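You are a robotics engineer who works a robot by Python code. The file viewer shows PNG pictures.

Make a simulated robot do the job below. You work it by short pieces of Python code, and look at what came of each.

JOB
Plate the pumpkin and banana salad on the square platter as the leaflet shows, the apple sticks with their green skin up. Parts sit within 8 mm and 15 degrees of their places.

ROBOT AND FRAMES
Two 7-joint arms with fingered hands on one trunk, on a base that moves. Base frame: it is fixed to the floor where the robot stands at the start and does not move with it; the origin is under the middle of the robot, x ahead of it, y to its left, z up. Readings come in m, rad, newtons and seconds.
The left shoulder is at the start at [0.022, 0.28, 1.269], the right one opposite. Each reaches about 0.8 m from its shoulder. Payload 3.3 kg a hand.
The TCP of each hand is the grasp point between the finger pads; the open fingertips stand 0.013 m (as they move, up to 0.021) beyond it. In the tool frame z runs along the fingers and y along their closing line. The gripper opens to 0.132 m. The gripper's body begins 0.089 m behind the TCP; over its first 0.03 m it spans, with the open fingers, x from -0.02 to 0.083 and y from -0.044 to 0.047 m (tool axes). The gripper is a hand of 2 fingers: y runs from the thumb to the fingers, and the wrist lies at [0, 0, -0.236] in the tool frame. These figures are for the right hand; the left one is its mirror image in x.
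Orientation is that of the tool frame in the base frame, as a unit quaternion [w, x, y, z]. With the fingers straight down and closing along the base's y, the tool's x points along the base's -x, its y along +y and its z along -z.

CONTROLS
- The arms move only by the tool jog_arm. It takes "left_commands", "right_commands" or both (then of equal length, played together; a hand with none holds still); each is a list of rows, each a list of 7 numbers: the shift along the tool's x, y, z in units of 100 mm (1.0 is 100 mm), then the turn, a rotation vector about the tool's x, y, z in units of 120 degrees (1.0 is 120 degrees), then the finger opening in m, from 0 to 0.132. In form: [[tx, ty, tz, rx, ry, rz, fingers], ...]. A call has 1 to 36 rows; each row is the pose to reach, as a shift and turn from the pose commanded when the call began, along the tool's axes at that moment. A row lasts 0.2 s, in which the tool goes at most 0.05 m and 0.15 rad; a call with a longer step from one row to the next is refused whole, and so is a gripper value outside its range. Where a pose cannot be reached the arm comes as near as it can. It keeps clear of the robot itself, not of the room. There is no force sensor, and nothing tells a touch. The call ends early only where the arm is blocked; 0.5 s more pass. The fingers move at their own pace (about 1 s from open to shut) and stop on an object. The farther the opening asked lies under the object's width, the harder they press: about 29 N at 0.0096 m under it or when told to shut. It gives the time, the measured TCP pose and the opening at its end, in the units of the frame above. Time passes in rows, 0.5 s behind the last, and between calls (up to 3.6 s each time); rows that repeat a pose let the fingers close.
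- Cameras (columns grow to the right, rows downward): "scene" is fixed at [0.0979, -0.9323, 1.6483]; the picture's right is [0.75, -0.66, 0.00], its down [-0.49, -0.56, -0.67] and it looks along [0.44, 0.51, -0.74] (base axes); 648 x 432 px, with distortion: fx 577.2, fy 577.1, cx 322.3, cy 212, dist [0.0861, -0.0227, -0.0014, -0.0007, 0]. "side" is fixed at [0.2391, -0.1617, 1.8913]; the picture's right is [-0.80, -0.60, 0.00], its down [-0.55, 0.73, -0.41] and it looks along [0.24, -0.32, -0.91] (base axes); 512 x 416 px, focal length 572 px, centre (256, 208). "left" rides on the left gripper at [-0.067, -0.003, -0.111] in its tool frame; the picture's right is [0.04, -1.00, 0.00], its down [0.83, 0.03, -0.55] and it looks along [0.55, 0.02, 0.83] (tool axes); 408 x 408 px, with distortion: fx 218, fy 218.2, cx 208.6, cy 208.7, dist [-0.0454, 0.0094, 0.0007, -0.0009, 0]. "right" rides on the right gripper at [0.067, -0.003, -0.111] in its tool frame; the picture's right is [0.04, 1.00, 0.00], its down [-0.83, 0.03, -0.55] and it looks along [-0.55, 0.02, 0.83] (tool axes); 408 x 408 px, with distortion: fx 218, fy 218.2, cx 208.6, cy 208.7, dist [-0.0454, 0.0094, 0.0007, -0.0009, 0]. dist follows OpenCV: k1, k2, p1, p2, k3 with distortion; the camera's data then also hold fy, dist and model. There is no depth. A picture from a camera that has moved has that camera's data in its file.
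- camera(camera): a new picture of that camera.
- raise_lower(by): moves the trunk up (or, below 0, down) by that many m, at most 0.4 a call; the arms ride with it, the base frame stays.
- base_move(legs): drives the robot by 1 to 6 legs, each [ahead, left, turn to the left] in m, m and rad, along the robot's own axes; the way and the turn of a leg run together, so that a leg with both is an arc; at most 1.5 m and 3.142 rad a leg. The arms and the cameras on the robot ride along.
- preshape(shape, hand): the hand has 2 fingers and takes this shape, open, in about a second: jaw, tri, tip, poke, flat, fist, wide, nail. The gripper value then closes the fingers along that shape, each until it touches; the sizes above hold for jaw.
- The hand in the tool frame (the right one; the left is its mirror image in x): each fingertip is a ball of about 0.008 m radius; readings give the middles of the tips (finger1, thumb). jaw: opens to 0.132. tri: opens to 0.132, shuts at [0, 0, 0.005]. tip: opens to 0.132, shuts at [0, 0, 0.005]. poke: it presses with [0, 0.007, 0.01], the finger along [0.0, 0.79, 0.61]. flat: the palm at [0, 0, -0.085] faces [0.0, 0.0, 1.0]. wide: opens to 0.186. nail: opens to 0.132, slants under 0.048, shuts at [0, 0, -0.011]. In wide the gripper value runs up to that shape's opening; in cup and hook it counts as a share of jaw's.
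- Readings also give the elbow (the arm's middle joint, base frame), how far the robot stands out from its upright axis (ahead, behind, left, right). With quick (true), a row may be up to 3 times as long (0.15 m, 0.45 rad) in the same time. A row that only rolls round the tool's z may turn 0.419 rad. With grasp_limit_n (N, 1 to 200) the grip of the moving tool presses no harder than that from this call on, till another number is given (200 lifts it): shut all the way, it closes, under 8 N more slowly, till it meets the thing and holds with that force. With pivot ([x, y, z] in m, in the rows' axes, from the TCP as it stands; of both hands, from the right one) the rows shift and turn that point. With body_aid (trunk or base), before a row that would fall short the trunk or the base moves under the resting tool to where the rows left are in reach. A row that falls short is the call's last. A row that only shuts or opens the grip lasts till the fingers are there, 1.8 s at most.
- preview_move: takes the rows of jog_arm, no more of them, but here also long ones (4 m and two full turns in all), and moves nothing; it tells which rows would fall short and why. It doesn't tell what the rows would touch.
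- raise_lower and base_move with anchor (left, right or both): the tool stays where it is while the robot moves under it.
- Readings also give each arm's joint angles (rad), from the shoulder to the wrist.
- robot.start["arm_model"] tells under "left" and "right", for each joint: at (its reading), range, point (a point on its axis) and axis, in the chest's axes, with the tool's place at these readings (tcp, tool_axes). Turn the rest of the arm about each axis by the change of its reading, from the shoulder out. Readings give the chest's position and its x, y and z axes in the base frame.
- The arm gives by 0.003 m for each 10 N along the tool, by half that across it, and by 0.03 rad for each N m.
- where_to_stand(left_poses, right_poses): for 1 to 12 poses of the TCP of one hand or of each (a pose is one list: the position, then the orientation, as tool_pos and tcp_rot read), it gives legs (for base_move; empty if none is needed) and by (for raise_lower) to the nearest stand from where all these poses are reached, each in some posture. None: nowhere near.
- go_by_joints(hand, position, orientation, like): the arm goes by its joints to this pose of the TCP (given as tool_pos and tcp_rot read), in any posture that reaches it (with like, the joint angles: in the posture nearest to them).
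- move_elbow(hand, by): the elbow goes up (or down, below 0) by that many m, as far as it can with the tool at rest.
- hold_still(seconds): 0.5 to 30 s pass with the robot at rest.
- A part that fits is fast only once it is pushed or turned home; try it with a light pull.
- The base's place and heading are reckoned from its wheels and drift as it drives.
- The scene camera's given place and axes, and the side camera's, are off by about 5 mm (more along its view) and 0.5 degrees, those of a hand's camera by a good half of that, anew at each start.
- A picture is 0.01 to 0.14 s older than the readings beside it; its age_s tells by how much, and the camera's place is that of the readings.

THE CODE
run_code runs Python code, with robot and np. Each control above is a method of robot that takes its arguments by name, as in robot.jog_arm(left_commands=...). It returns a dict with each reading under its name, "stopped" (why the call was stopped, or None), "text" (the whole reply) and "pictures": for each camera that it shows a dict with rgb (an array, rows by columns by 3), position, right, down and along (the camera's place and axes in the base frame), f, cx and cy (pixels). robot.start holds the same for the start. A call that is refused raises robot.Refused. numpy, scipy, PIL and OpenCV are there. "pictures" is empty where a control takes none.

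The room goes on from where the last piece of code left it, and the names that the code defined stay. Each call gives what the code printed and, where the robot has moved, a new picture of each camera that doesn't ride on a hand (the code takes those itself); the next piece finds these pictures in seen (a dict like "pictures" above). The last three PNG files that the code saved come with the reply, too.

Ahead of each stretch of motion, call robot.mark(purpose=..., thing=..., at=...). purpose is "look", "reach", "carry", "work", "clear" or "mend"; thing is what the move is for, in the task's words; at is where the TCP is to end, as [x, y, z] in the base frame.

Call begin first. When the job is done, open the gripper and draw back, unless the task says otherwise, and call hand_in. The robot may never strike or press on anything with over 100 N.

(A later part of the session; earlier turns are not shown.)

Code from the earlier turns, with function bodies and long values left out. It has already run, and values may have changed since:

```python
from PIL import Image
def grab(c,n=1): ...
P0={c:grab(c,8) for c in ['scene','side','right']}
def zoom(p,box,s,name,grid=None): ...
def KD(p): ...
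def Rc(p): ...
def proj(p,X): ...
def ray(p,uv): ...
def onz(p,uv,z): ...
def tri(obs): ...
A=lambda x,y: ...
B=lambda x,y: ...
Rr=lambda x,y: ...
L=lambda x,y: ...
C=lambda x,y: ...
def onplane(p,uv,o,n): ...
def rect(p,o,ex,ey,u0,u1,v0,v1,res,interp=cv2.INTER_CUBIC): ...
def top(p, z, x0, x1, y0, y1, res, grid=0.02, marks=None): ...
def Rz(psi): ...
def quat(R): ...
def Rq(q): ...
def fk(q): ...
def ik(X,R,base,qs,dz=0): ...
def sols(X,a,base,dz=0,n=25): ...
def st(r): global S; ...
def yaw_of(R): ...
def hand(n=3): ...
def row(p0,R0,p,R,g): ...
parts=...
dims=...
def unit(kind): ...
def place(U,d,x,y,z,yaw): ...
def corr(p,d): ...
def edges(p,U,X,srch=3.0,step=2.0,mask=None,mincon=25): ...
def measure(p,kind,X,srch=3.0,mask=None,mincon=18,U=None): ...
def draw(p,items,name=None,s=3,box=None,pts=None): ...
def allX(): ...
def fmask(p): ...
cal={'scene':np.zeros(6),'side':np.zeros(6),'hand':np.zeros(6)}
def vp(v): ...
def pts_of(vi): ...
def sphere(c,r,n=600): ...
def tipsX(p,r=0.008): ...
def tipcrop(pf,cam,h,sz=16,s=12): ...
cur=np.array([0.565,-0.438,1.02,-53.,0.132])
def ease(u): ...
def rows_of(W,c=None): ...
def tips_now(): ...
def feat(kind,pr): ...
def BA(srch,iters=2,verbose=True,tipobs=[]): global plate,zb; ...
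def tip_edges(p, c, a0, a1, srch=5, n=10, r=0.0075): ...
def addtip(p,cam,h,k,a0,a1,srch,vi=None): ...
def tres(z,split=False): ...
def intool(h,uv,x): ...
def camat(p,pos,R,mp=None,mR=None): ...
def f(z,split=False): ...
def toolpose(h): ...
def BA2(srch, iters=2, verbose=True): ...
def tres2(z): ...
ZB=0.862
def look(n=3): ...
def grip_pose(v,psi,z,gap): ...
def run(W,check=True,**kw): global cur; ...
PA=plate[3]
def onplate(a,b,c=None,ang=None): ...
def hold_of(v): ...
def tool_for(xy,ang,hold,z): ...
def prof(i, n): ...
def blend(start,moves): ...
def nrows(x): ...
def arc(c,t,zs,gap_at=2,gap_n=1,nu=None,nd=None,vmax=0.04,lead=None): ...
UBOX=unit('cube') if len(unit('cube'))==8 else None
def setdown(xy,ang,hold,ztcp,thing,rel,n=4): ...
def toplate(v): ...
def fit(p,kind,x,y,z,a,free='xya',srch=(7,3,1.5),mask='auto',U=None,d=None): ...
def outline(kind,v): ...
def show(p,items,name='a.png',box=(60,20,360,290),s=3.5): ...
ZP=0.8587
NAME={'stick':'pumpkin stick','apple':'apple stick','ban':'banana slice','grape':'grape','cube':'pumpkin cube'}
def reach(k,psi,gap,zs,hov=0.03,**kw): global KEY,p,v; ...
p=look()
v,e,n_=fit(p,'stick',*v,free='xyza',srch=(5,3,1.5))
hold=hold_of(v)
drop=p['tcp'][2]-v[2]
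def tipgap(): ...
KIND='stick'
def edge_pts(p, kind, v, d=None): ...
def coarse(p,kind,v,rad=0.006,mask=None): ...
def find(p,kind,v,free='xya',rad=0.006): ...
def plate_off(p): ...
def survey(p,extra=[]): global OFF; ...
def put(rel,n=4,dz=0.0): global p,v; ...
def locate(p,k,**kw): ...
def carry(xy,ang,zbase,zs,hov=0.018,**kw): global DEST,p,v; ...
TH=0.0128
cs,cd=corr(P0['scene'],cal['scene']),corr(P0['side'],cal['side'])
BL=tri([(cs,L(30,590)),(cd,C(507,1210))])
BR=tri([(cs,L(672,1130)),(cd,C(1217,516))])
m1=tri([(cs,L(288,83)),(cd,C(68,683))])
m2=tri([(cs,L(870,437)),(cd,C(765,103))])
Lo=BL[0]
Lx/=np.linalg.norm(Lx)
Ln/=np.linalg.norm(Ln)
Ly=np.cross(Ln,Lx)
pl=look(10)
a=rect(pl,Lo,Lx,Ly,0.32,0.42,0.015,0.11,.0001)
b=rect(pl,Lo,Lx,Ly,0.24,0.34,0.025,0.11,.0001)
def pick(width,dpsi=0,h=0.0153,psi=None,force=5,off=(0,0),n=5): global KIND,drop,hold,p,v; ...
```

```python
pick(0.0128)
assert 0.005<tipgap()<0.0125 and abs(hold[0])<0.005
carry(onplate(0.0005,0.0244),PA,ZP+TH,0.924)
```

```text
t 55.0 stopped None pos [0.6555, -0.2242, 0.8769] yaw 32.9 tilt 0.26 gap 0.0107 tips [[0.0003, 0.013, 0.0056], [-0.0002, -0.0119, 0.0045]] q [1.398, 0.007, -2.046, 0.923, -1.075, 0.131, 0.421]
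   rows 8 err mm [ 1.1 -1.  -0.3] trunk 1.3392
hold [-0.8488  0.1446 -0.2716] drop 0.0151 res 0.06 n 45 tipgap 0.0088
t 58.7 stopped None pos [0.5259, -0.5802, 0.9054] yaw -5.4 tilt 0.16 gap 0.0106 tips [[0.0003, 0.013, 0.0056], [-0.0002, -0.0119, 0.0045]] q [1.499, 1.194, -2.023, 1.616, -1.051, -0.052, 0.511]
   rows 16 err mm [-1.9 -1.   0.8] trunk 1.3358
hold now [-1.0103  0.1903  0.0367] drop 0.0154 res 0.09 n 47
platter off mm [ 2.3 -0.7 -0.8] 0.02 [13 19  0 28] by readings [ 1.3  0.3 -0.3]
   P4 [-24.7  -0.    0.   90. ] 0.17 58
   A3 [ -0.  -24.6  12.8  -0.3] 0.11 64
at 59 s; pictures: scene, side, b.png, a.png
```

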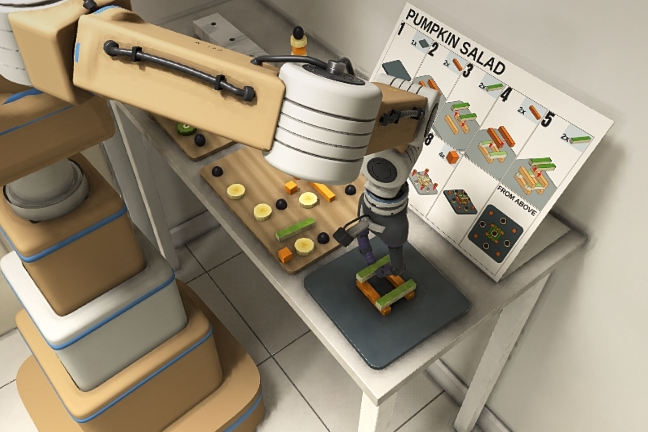

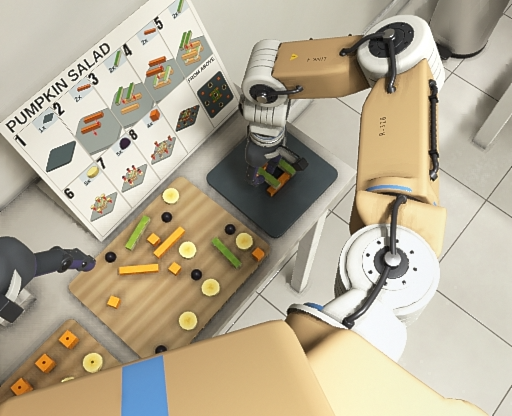

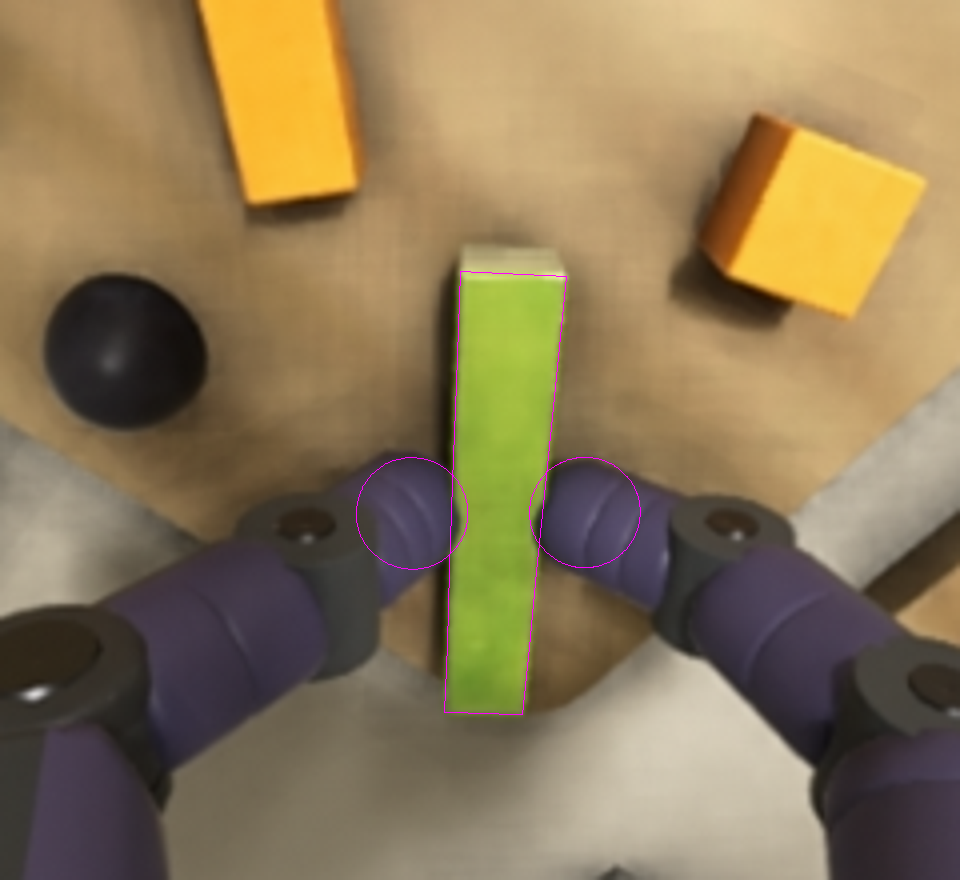

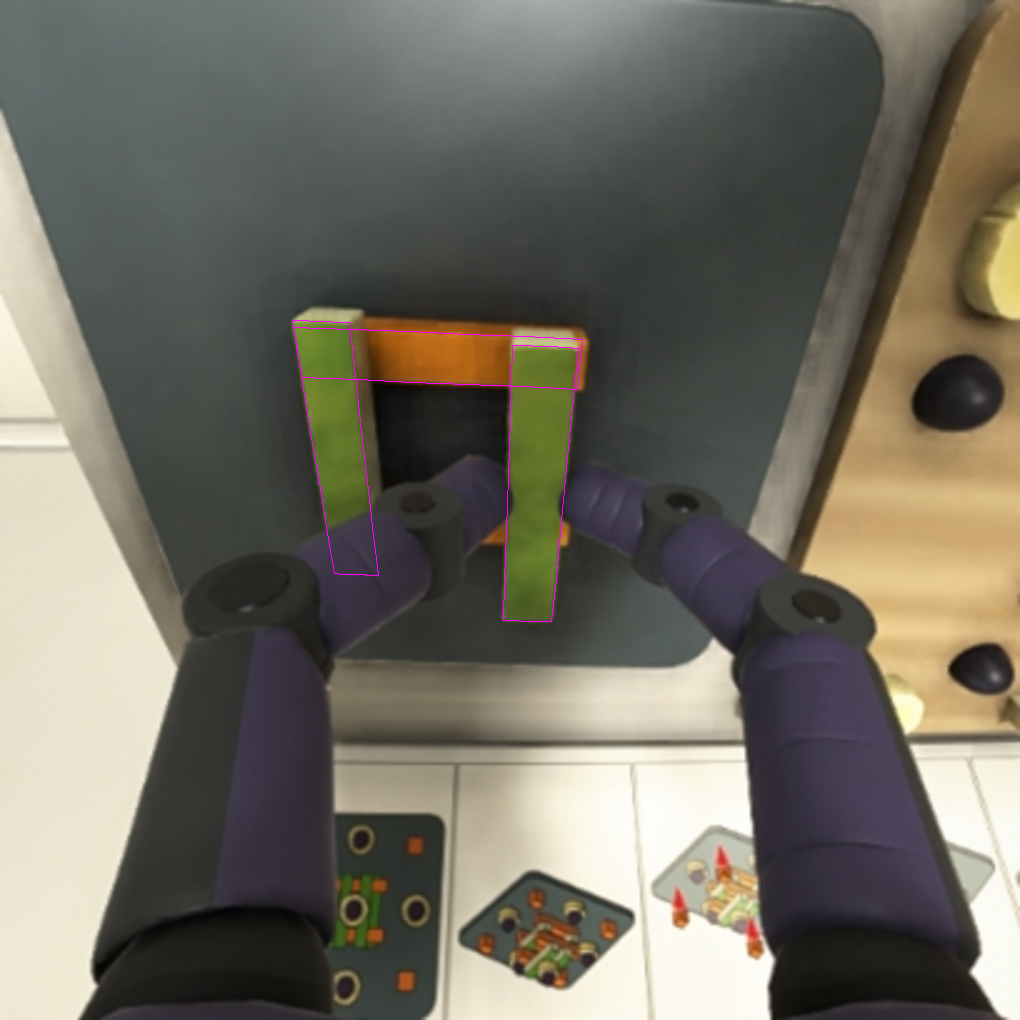

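```python
put(0.026)
reach('P3',41.9,0.028,0.93,gap_at=3)
```

```text
correction mm [  1.6  -0.6 -18.9] -0.3
t 59.8 stopped None pos [0.5295, -0.5809, 0.8864] yaw -5.8 tilt 0.32 gap 0.0108 tips [[0.0003, 0.013, 0.0056], [-0.0002, -0.0119, 0.0045]] q [1.47, 1.15, -2.073, 1.559, -0.972, -0.037, 0.511]
   rows 4 err mm [ 0.1 -1.1  0.6] trunk 1.3366
t 60.8 stopped None pos [0.5286, -0.5801, 0.8858] yaw -5.8 tilt 0.32 gap 0.0273 tips [[-0.0002, 0.0219, 0.0047], [0.0002, -0.0221, 0.0046]] q [1.466, 1.15, -2.073, 1.559, -0.969, -0.037, 0.511]
   rows 1 err mm [-0.8 -0.3  0. ] trunk 1.3365
tipgap 0.0269
platter off mm [ 1.1 -0.7 -0.2] 0.12 [22 16  0 17] by readings [ 0.6  0.3 -0.1]
   P4 [-24.6  -1.    0.   90. ] 0.21 59
   A3 [  0.2 -24.6  12.8  -0.3] 0.12 51
   A1 [ 1.7 24.5 12.8 -0. ] 0.21 90
t 64.1 stopped None pos [0.6036, -0.2907, 0.9085] yaw 42.1 tilt 0.26 gap 0.0294 tips [[-0.0006, 0.0228, 0.0047], [0.0001, -0.0228, 0.0055]] q [1.487, 0.363, -1.979, 1.508, -1.124, -0.056, 0.415]
   rows 14 err mm [-0.9  0.1  1.5] trunk 1.3381
[[ 0.0002  0.0215  0.005 ]
 [-0.     -0.0231  0.005 ]]
P3 at [ 0.607  -0.2912  0.862  41.7348] moved mm [2.  0.1] deg -0.2 res 0.08 n 95
   with z free [ 0.6069 -0.2913  0.8621 41.7337] 0.08
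at 64 s; pictures: scene, side, c.png, a.png
```

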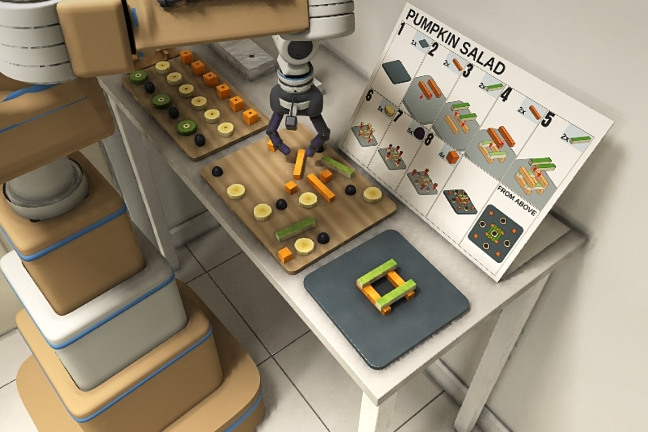

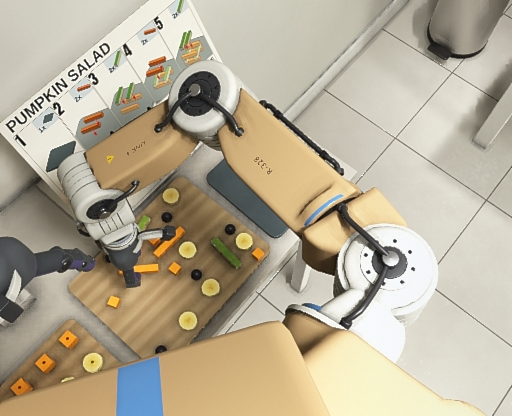

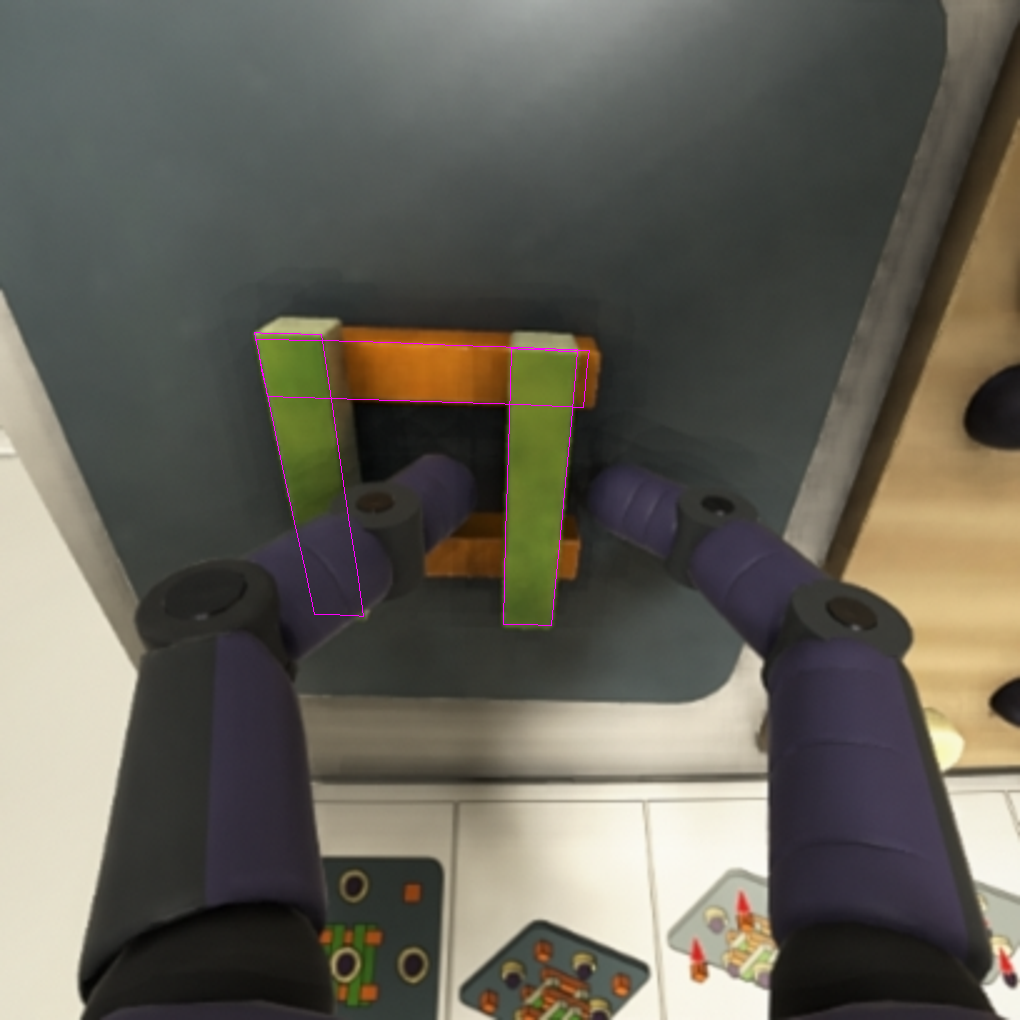

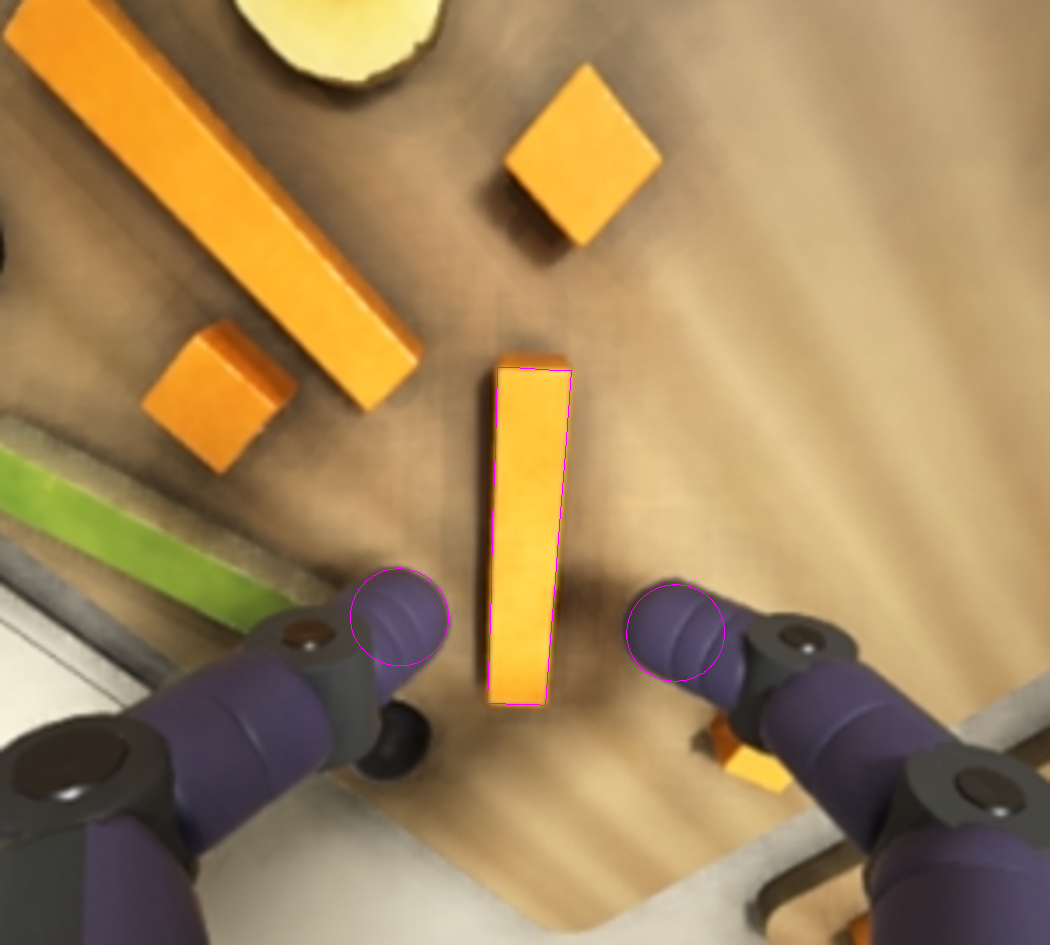

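```python
pick(0.0128)
assert 0.005<tipgap()<0.0125 and abs(hold[0])<0.005
carry(onplate(0.0246,0.0),PA+90,ZP+2*TH,0.932)
```

```text
t 66.8 stopped None pos [0.6059, -0.2916, 0.8768] yaw 41.8 tilt 0.11 gap 0.0121 tips [[0.0003, 0.0125, 0.0037], [0.0001, -0.0119, 0.0043]] q [1.417, 0.33, -2.005, 1.407, -1.068, -0.073, 0.361]
   rows 8 err mm [-0.6 -0.9  0.4] trunk 1.3381
hold [0.1627 0.4749 0.116 ] drop 0.0139 res 0.07 n 45 tipgap 0.0084
t 70.8 stopped None pos [0.5498, -0.6051, 0.9161] yaw 84.2 tilt 0.16 gap 0.0105 tips [[-0.0002, 0.0144, 0.0043], [0.0001, -0.0119, 0.0043]] q [1.656, 1.122, -2.225, 1.48, -0.993, 0.077, -1.1]
   rows 15 err mm [-0.9  0.7 -0.1] trunk 1.3367
hold now [0.9058 0.6484 0.0072] drop 0.0133 res 0.07 n 37
platter off mm [ 0.6 -0.9 -0.1] 0.06 [ 4  8 26  1] by readings [ 0.7 -1.4 -0.1]
   P1 [23.9  0.6  0.  89.6] 0.12 30
   P4 [-24.7   0.8   0.   89.7] 0.21 53
   A3 [  0.5 -24.1  12.8  -0.1] 0.22 90
at 71 s; pictures: scene, side, b.png, a.png
```

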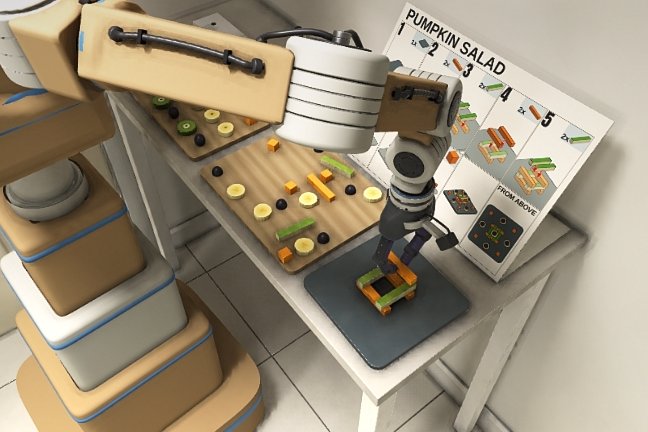

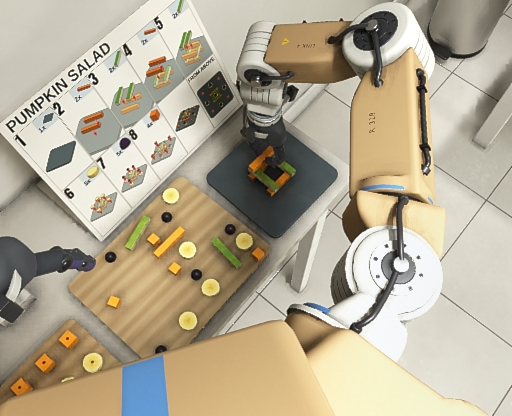

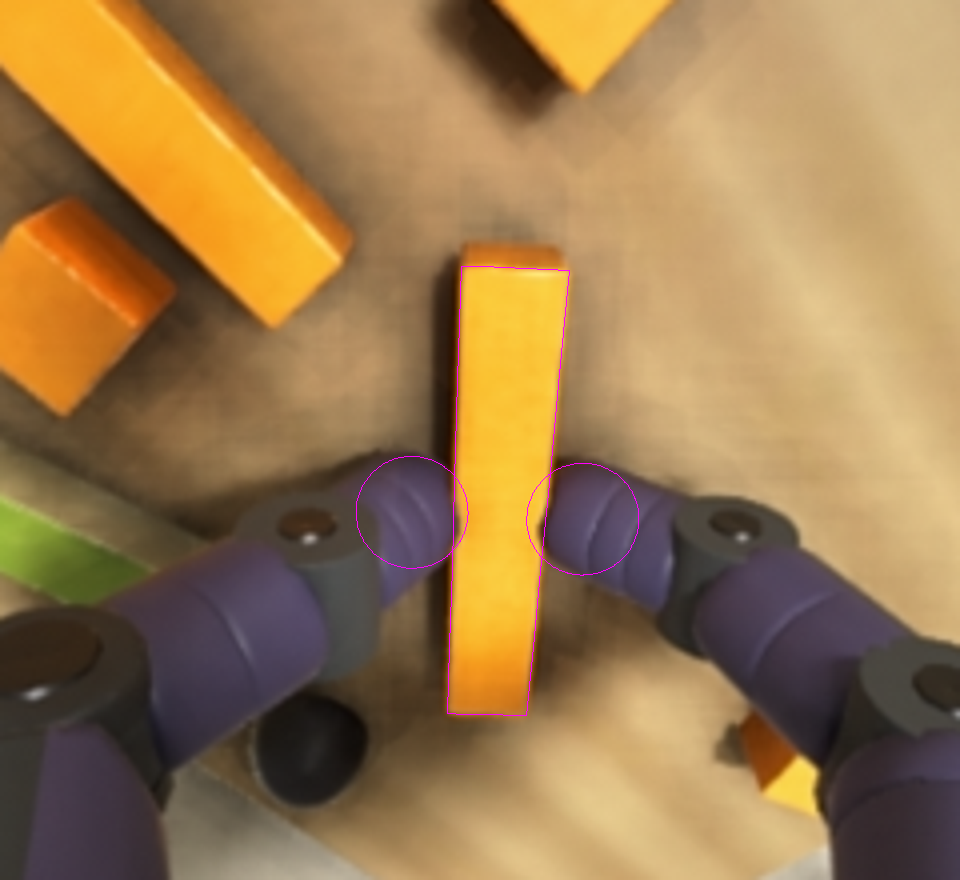

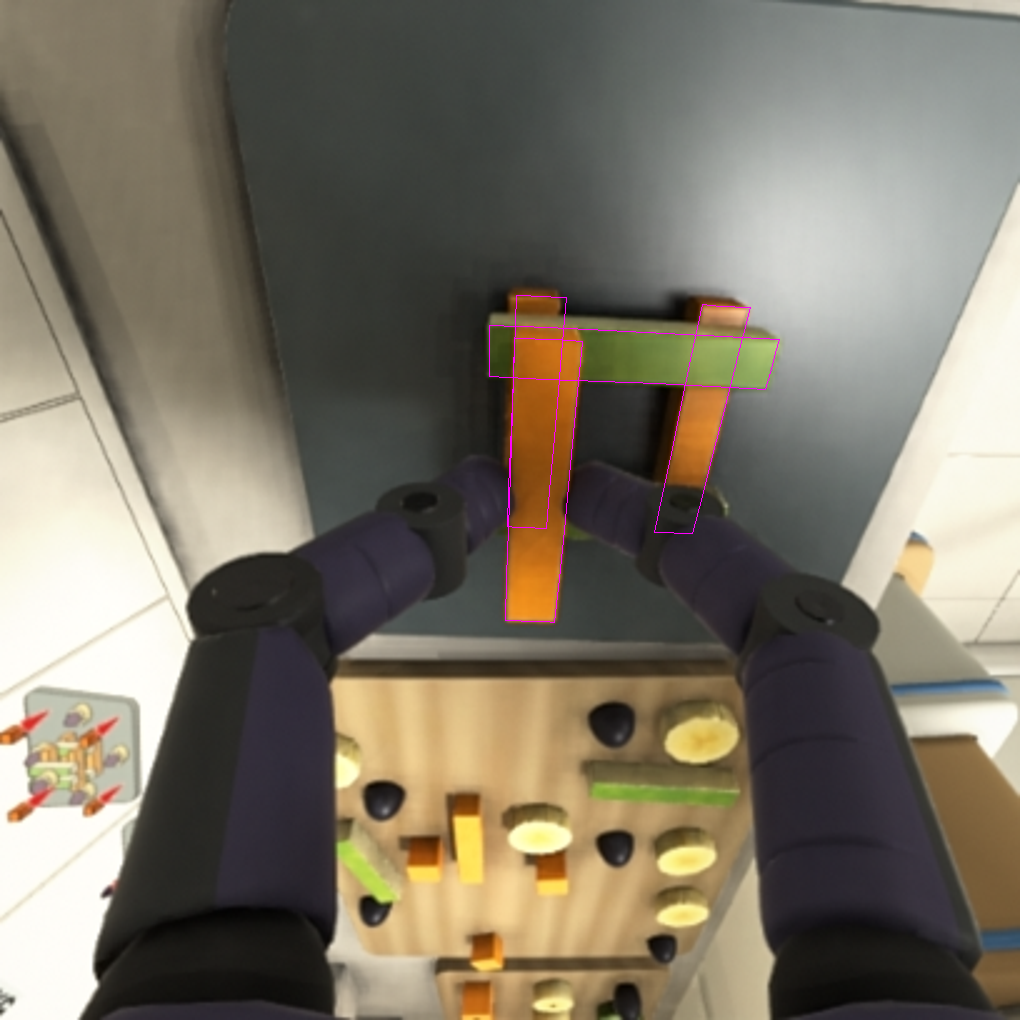

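```python
put(0.026,dz=0.0003)
reach('P2',-4.6,0.086,0.942,gap_at=3)
```

```text
correction mm [  0.7   0.  -18.6] 0.1
t 71.9 stopped None pos [0.5519, -0.6057, 0.8993] yaw 84.2 tilt 0.16 gap 0.0105 tips [[-0.0005, 0.013, 0.0051], [0.0001, -0.0119, 0.0043]] q [1.595, 1.096, -2.225, 1.431, -0.939, 0.084, -1.108]
   rows 4 err mm [0.5 0.  1.7] trunk 1.3357
t 72.9 stopped None pos [0.5514, -0.6052, 0.8978] yaw 84.2 tilt 0.16 gap 0.0273 tips [[0.0, 0.0211, 0.005], [-0.0004, -0.0218, 0.0048]] q [1.593, 1.096, -2.227, 1.433, -0.937, 0.084, -1.108]
   rows 1 err mm [0.  0.5 0.2] trunk 1.3356
tipgap 0.0268
platter off mm [ 0.5  0.4 -0.4] 0.02 [ 3 19 17  0] by readings [ 0.4 -0.7 -0.3]
   P1 [21.6  3.8  0.  90.2] 0.07 36
   P4 [-24.7   0.6   0.   89.6] 0.23 39
   A3 [ -0.2 -24.3  12.8   0. ] 0.22 81
   P3 [24.9  2.  25.6 90.2] 0.22 74
t 76.9 stopped None pos [0.5958, -0.3664, 0.9072] yaw -4.6 tilt 0.23 gap 0.0819 tips [[0.0006, 0.051, 0.0044], [0.0001, -0.0515, 0.005]] q [1.429, 0.602, -1.869, 1.583, -1.196, -0.129, 1.056]
   rows 18 err mm [ 0.9 -0.8  0.2] trunk 1.3373
[[-0.      0.0507  0.005 ]
 [-0.0002 -0.0516  0.005 ]]
P2 at [  0.5939  -0.3658   0.862  -94.5352] moved mm [-0.9  0.5] deg 0.0 res 0.09 n 115
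   with z free [  0.5942  -0.3658   0.8614 -94.5451] 0.08
at 77 s; pictures: scene, side, c.png, a.png
```

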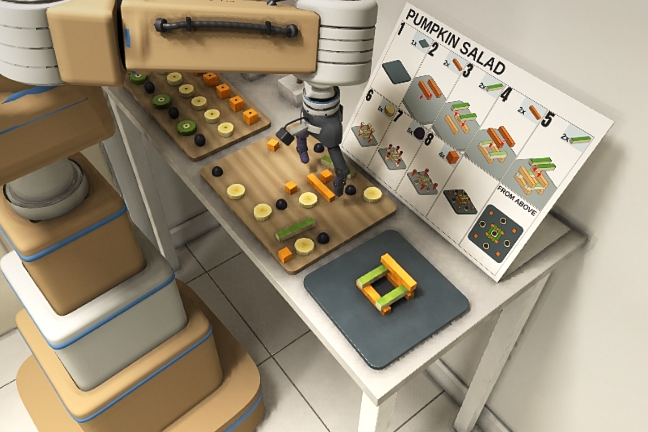

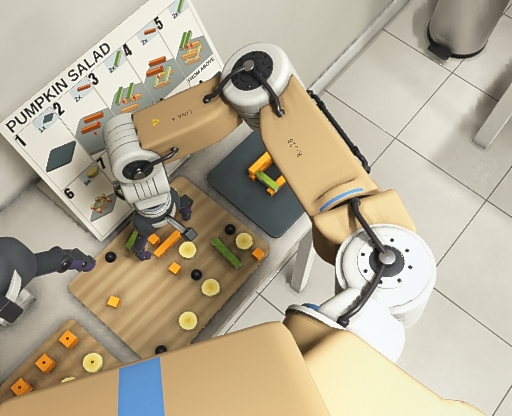

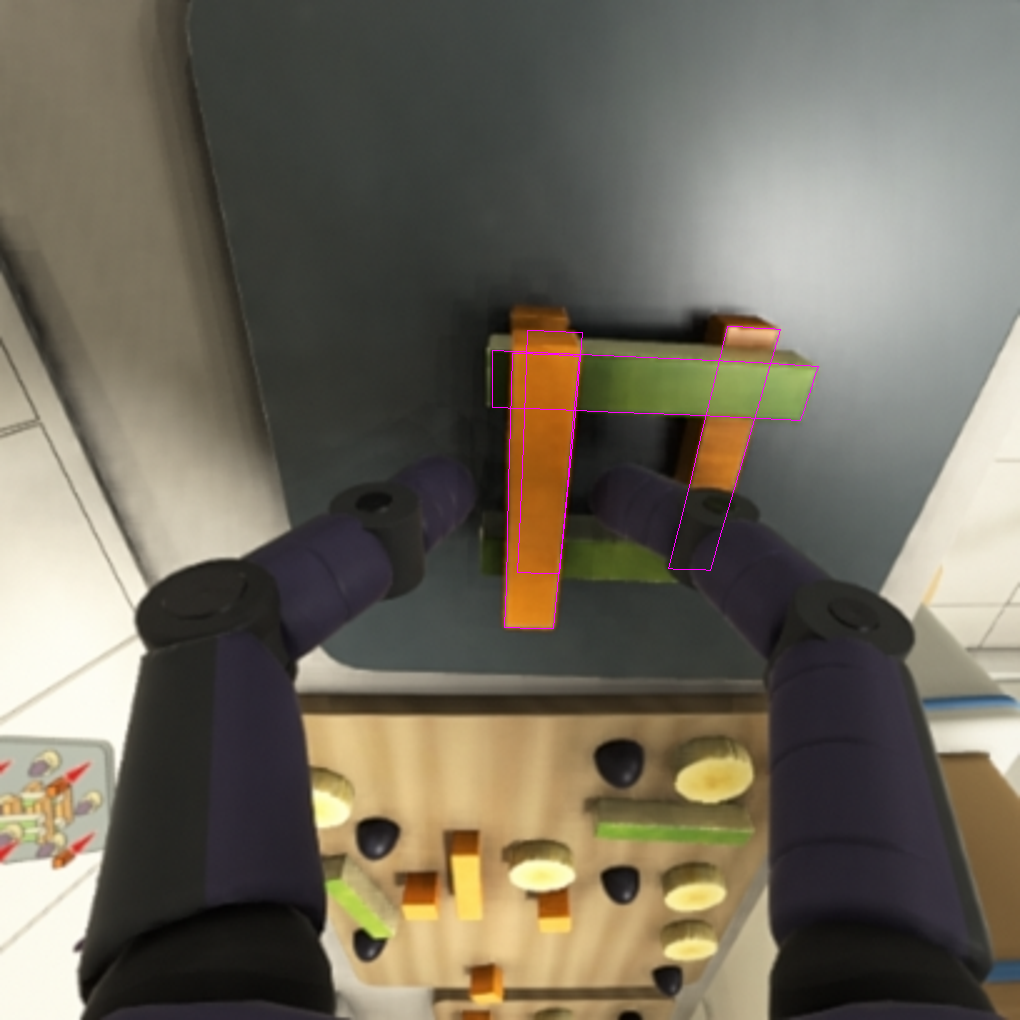

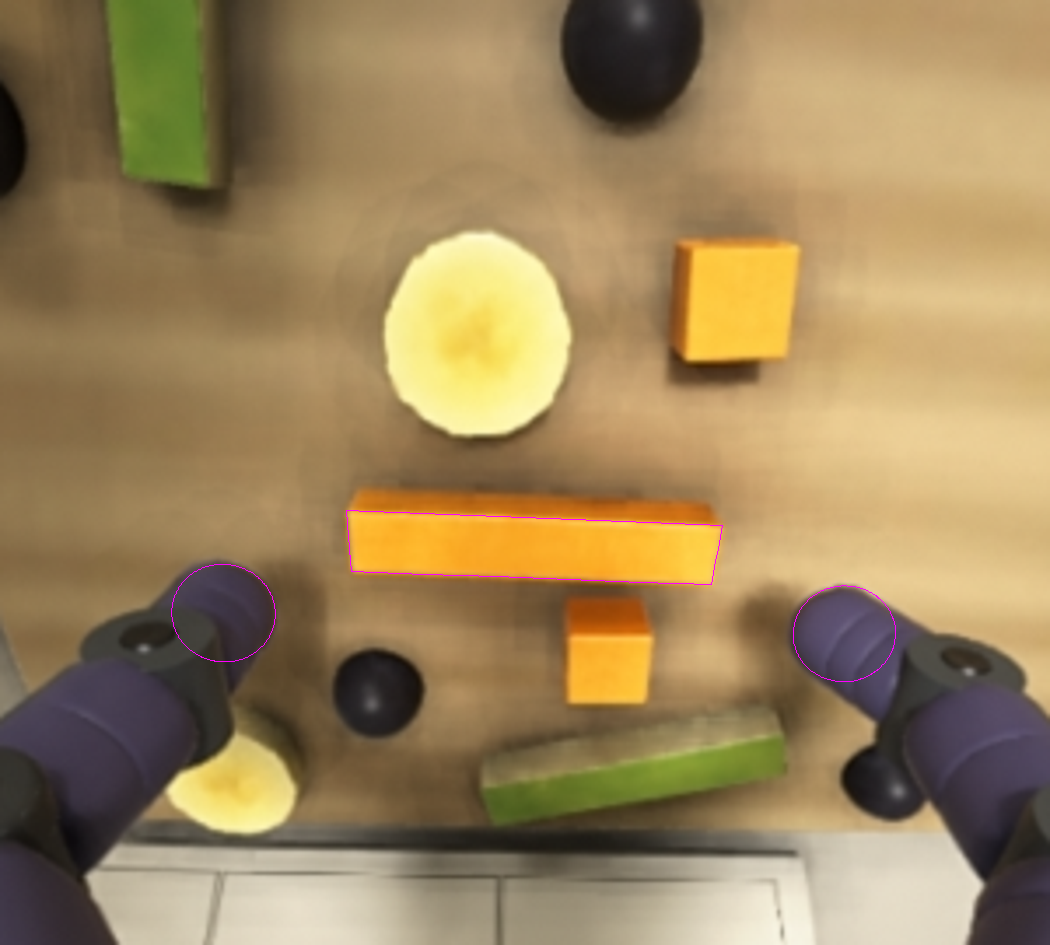

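```python
def pick2(width,dpsi=0,h=0.015,psi=None,force=5,n=5,tol=0.0013):
    # go down, check the centring in the hand picture, then shut
    global p,v,hold,drop,KIND
    kind=KIND=parts[KEY][0]
    vz,e,_=fit(p,kind,*v,free='xyza',srch=(1.5,1.5))
    if abs(vz[2]-ZB)>0.004: vz=v
    psi=(vz[3]+dpsi) if psi is None else psi
    g=grip_pose(vz,psi,cur[2]-(p['tcp'][2]-vz[2]-h),cur[4]);d=g-cur
    robot.mark(purpose='reach',thing=NAME[kind],at=[float(a) for a in g[:3]])
    run(blend(cur,[(0,3,d*[1,1,0,1,0]),(0,n,d*[0,0,1,0,0])]))
    p=look();v,e,n_=find(p,kind,np.array([vz[0],vz[1],p['tcp'][2]-h,vz[3]]),free='xyza',rad=0.004)
    hd=hold_of(v);print('before shutting',hd*[1000,1000,1],'drop %.4f res %.2f n %d'%(p['tcp'][2]-v[2],e,n_))
    assert abs(hd[0])<0.005 and n_>15
    w=cur*[1,1,1,1,0]
    if abs(hd[0])>tol: w[:2]+=Rz(cur[3])[:2,0]*hd[0]
    run([w]*3,grasp_limit_n=force)
    for i in range(2):
        if tipgap()<width-0.0008: break
        st(robot.hold_still(seconds=0.5))
    p=look();v,e,n_=find(p,kind,v,free='xyza',rad=0.004)
    hold=hold_of(v);drop=p['tcp'][2]-v[2];print('hold',hold*[1000,1000,1],'drop %.4f res %.2f n %d'%(drop,e,n_),'tipgap %.4f'%tipgap())
    show(p,[outline(kind,v)]+tipsX(p),'b.png',(70,90,350,290),4)
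pick2(0.0717,dpsi=90)
```

```text
t 78.2 stopped None pos [0.5928, -0.3655, 0.8769] yaw -4.6 tilt 0.23 gap 0.0819 tips [[0.0006, 0.051, 0.0044], [0.0001, -0.0515, 0.005]] q [1.361, 0.576, -1.887, 1.511, -1.131, -0.159, 1.011]
   rows 5 err mm [-1.4 -0.4  0.6] trunk 1.3373
before shutting [ -1.2424  -1.054  -90.0473] drop 0.0157 res 0.06 n 114
t 79.8 stopped None pos [0.5926, -0.3654, 0.8771] yaw -4.6 tilt 0.23 gap 0.0681 tips [[0.0005, 0.0387, 0.005], [-0.0001, -0.0457, 0.0048]] q [1.361, 0.578, -1.887, 1.513, -1.131, -0.159, 1.011]
   rows 3 err mm [-1.6 -0.3  0.8] trunk 1.3373
hold [ -1.5262  -1.3889 -90.1294] drop 0.0151 res 0.06 n 83 tipgap 0.0689
at 80 s; pictures: scene, side, b.png
```

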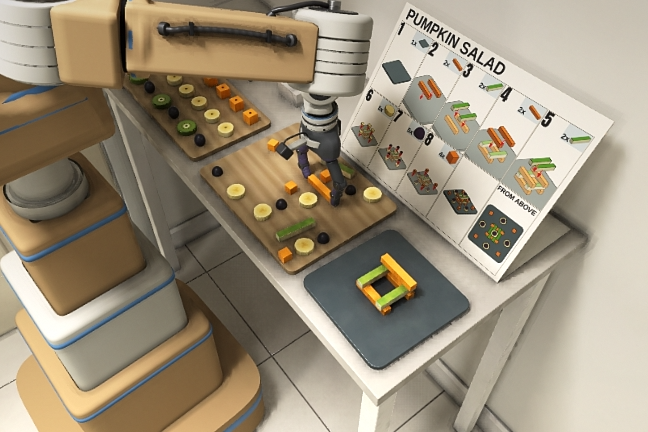

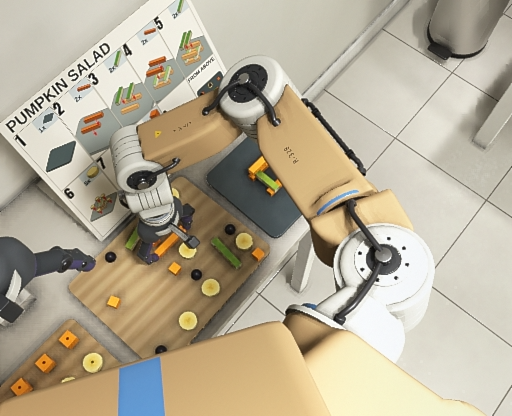

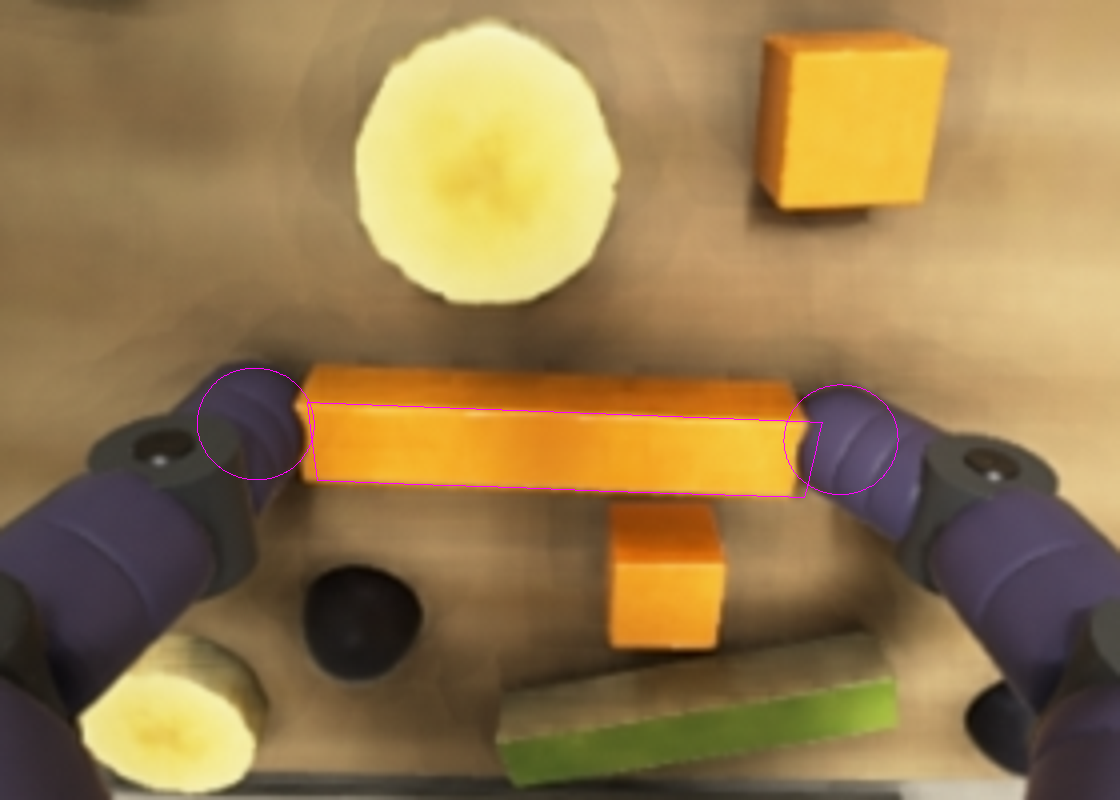

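```python
def held_fit(p,hold,drop,end=False):
    hd=hold.copy()
    if end: hd[1]=tips_now()[:,1].mean()
    v0=np.r_[cur[:2]+Rz(cur[3])[:2,:2]@hd[:2],p['tcp'][2]-drop,cur[3]+hd[2]]
    if not end: return fit(p,KIND,*v0,free='xyza',srch=(2,1.5,1.5))
    v1,e,n_=fit(p,KIND,*v0,free='xya',srch=(2,1.5,1.5))
    h1=hold_of(v1);h1[1]=hd[1];v1[:2]=cur[:2]+Rz(cur[3])[:2,:2]@h1[:2];return v1,e,n_
def carry(xy,ang,zbase,zs,hov=0.018,end=False,**kw):
    global p,v,DEST
    DEST=(np.array(xy),ang,zbase)
    if end: hold[1]=tips_now()[:,1].mean()
    t=tool_for(xy,ang,hold,zbase+drop+hov)
    robot.mark(purpose='carry',thing=NAME[KIND],at=[float(t[0]),float(t[1]),float(zbase+drop)])
    run(arc(cur,t,max(zs,t[2]),**kw))
    p=look();v,e,n_=held_fit(p,hold,drop,end)
    print('hold now',hold_of(v)*[1000,1000,1],'drop %.4f res %.2f n %d'%(p['tcp'][2]-v[2],e,n_))
    survey(p,[outline(KIND,v)])
    show(p,[place(UBOX,dims[KIND],*v)] if KIND in('stick','apple','cube') else [outline(KIND,v)],'b.png',(70,90,350,290),4)
drop=0.0155
carry(onplate(-0.0242,0.0),PA-90,ZP+2*TH,0.936,end=True,nu=5,lead=3)
```

```text
t 83.0 stopped None pos [0.5008, -0.5986, 0.919] yaw -5.6 tilt 0.26 gap 0.068 tips [[0.0005, 0.0387, 0.005], [-0.0001, -0.0457, 0.0048]] q [1.422, 1.307, -1.883, 1.674, -1.121, -0.091, 0.452]
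   rows 14 err mm [ 0.4 -1.2  1.2] trunk 1.3394
hold now [ -1.8712  -3.6737 -90.0093] drop 0.0155 res 0.15 n 68
platter off mm [-0.8  0.3 -0.8] 0.26 [29 13 40 20] by readings [-0.7  0.8 -0.6]
   P4 [-24.2   0.5   0.   90.2] 0.33 60
   A3 [  0.4 -24.7  12.8  -0.2] 0.13 32
   A1 [ 1.9 24.1 12.8  0.1] 0.09 38
   P3 [26.   0.4 25.6 89.9] 0.13 101
at 83 s; pictures: scene, side, a.png, b.png
```

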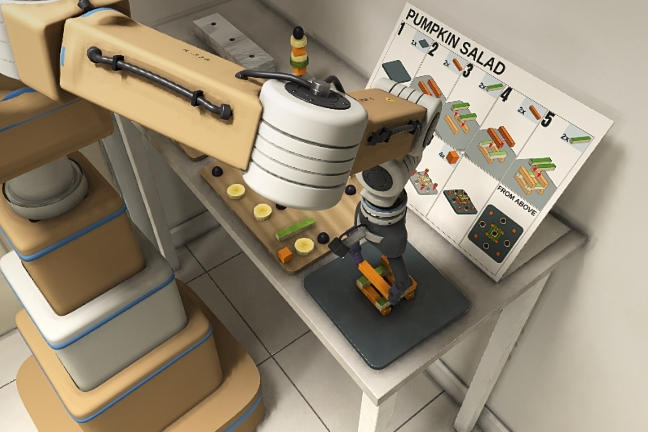

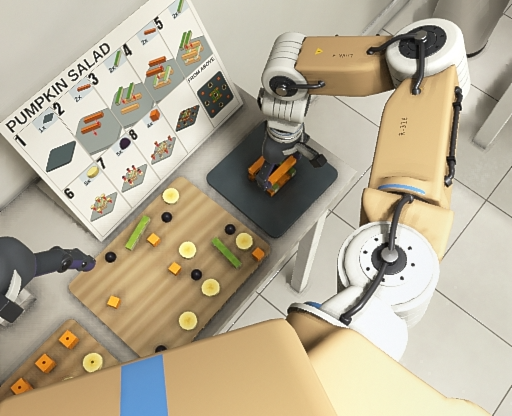

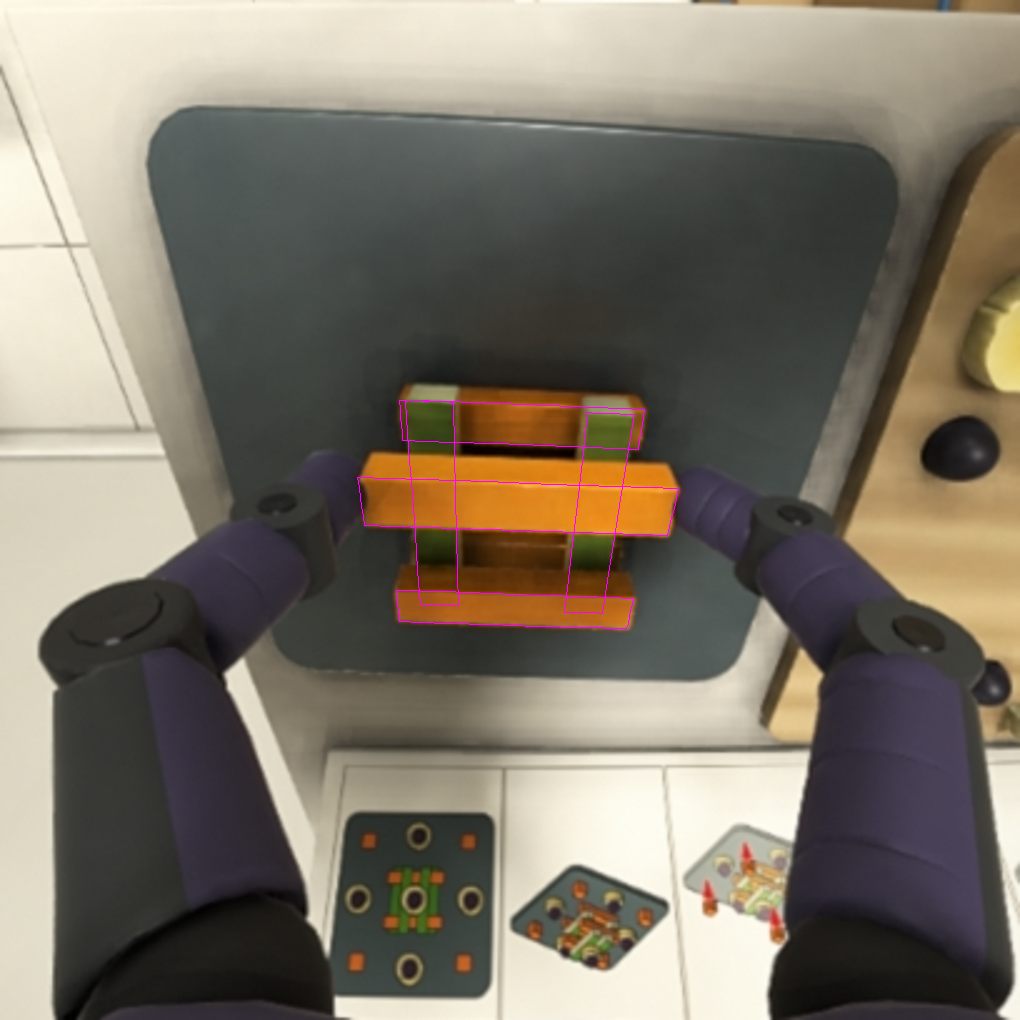

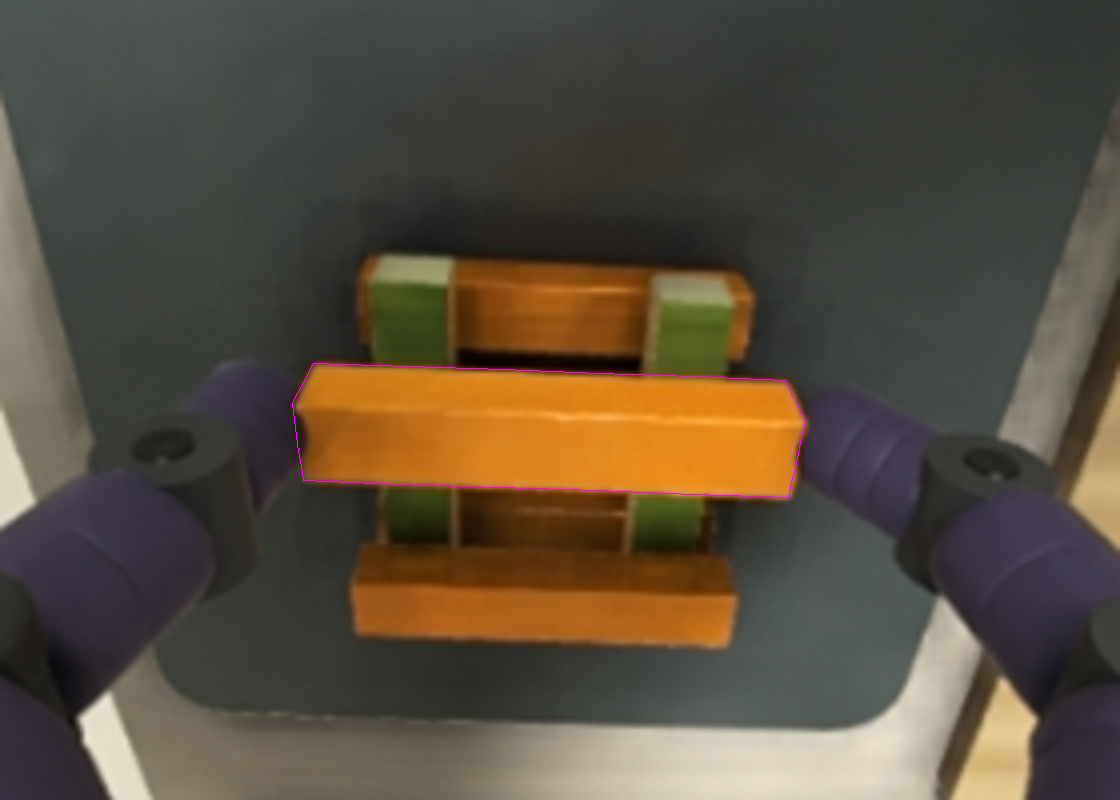

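```python
put(0.088,dz=0.0002)
reach('A4',79.5,0.088,0.942)
```

```text
correction mm [ -1.    0.4 -19.2] -0.1
t 84.0 stopped None pos [0.4994, -0.5962, 0.8994] yaw -5.5 tilt 0.11 gap 0.0679 tips [[0.0005, 0.0387, 0.005], [-0.0001, -0.045, 0.005]] q [1.365, 1.292, -1.897, 1.642, -1.045, -0.094, 0.435]
   rows 4 err mm [-0.1  0.7  0.8] trunk 1.3395
t 85.2 stopped None pos [0.4997, -0.5967, 0.899] yaw -5.5 tilt 0.16 gap 0.0874 tips [[0.0003, 0.0525, 0.0042], [0.0002, -0.0516, 0.0043]] q [1.361, 1.29, -1.897, 1.641, -1.042, -0.094, 0.433]
   rows 1 err mm [0.2 0.2 0.4] trunk 1.3406
tipgap 0.0881
platter off mm [ 0.3 -0.9 -0.2] 0.24 [33  8 40 17] by readings [ 0.4 -0.6  0.1]
   P4 [-25.3   1.    0.   96.3] 0.4 23
   A3 [  0.8 -24.5  12.8  -0.2] 0.18 25
   A1 [ 2.5 24.3 12.8  0.1] 0.11 33
   P3 [26.3 -0.  25.6 90.3] 0.25 106
   P2 [-24.5   1.5  25.6 -89.7] 0.3 94
t 89.1 stopped None pos [0.4938, -0.4144, 0.9056] yaw 79.4 tilt 0.26 gap 0.0878 tips [[0.0003, 0.0525, 0.0042], [0.0002, -0.0516, 0.0043]] q [1.431, 0.906, -1.967, 2.047, -1.152, -0.307, -0.293]
   rows 17 err mm [-0.8  0.  -1.4] trunk 1.3382
[[ 0.0001  0.0524  0.005 ]
 [ 0.     -0.0523  0.005 ]]
A4 at [  0.4969  -0.416    0.862  -10.3735] moved mm [ 1.7 -1.5] deg 0.1 res 0.14 n 115
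   with z free [  0.497   -0.4157   0.8613 -10.3869] 0.1
at 89 s; pictures: scene, side, c.png, a.png
```

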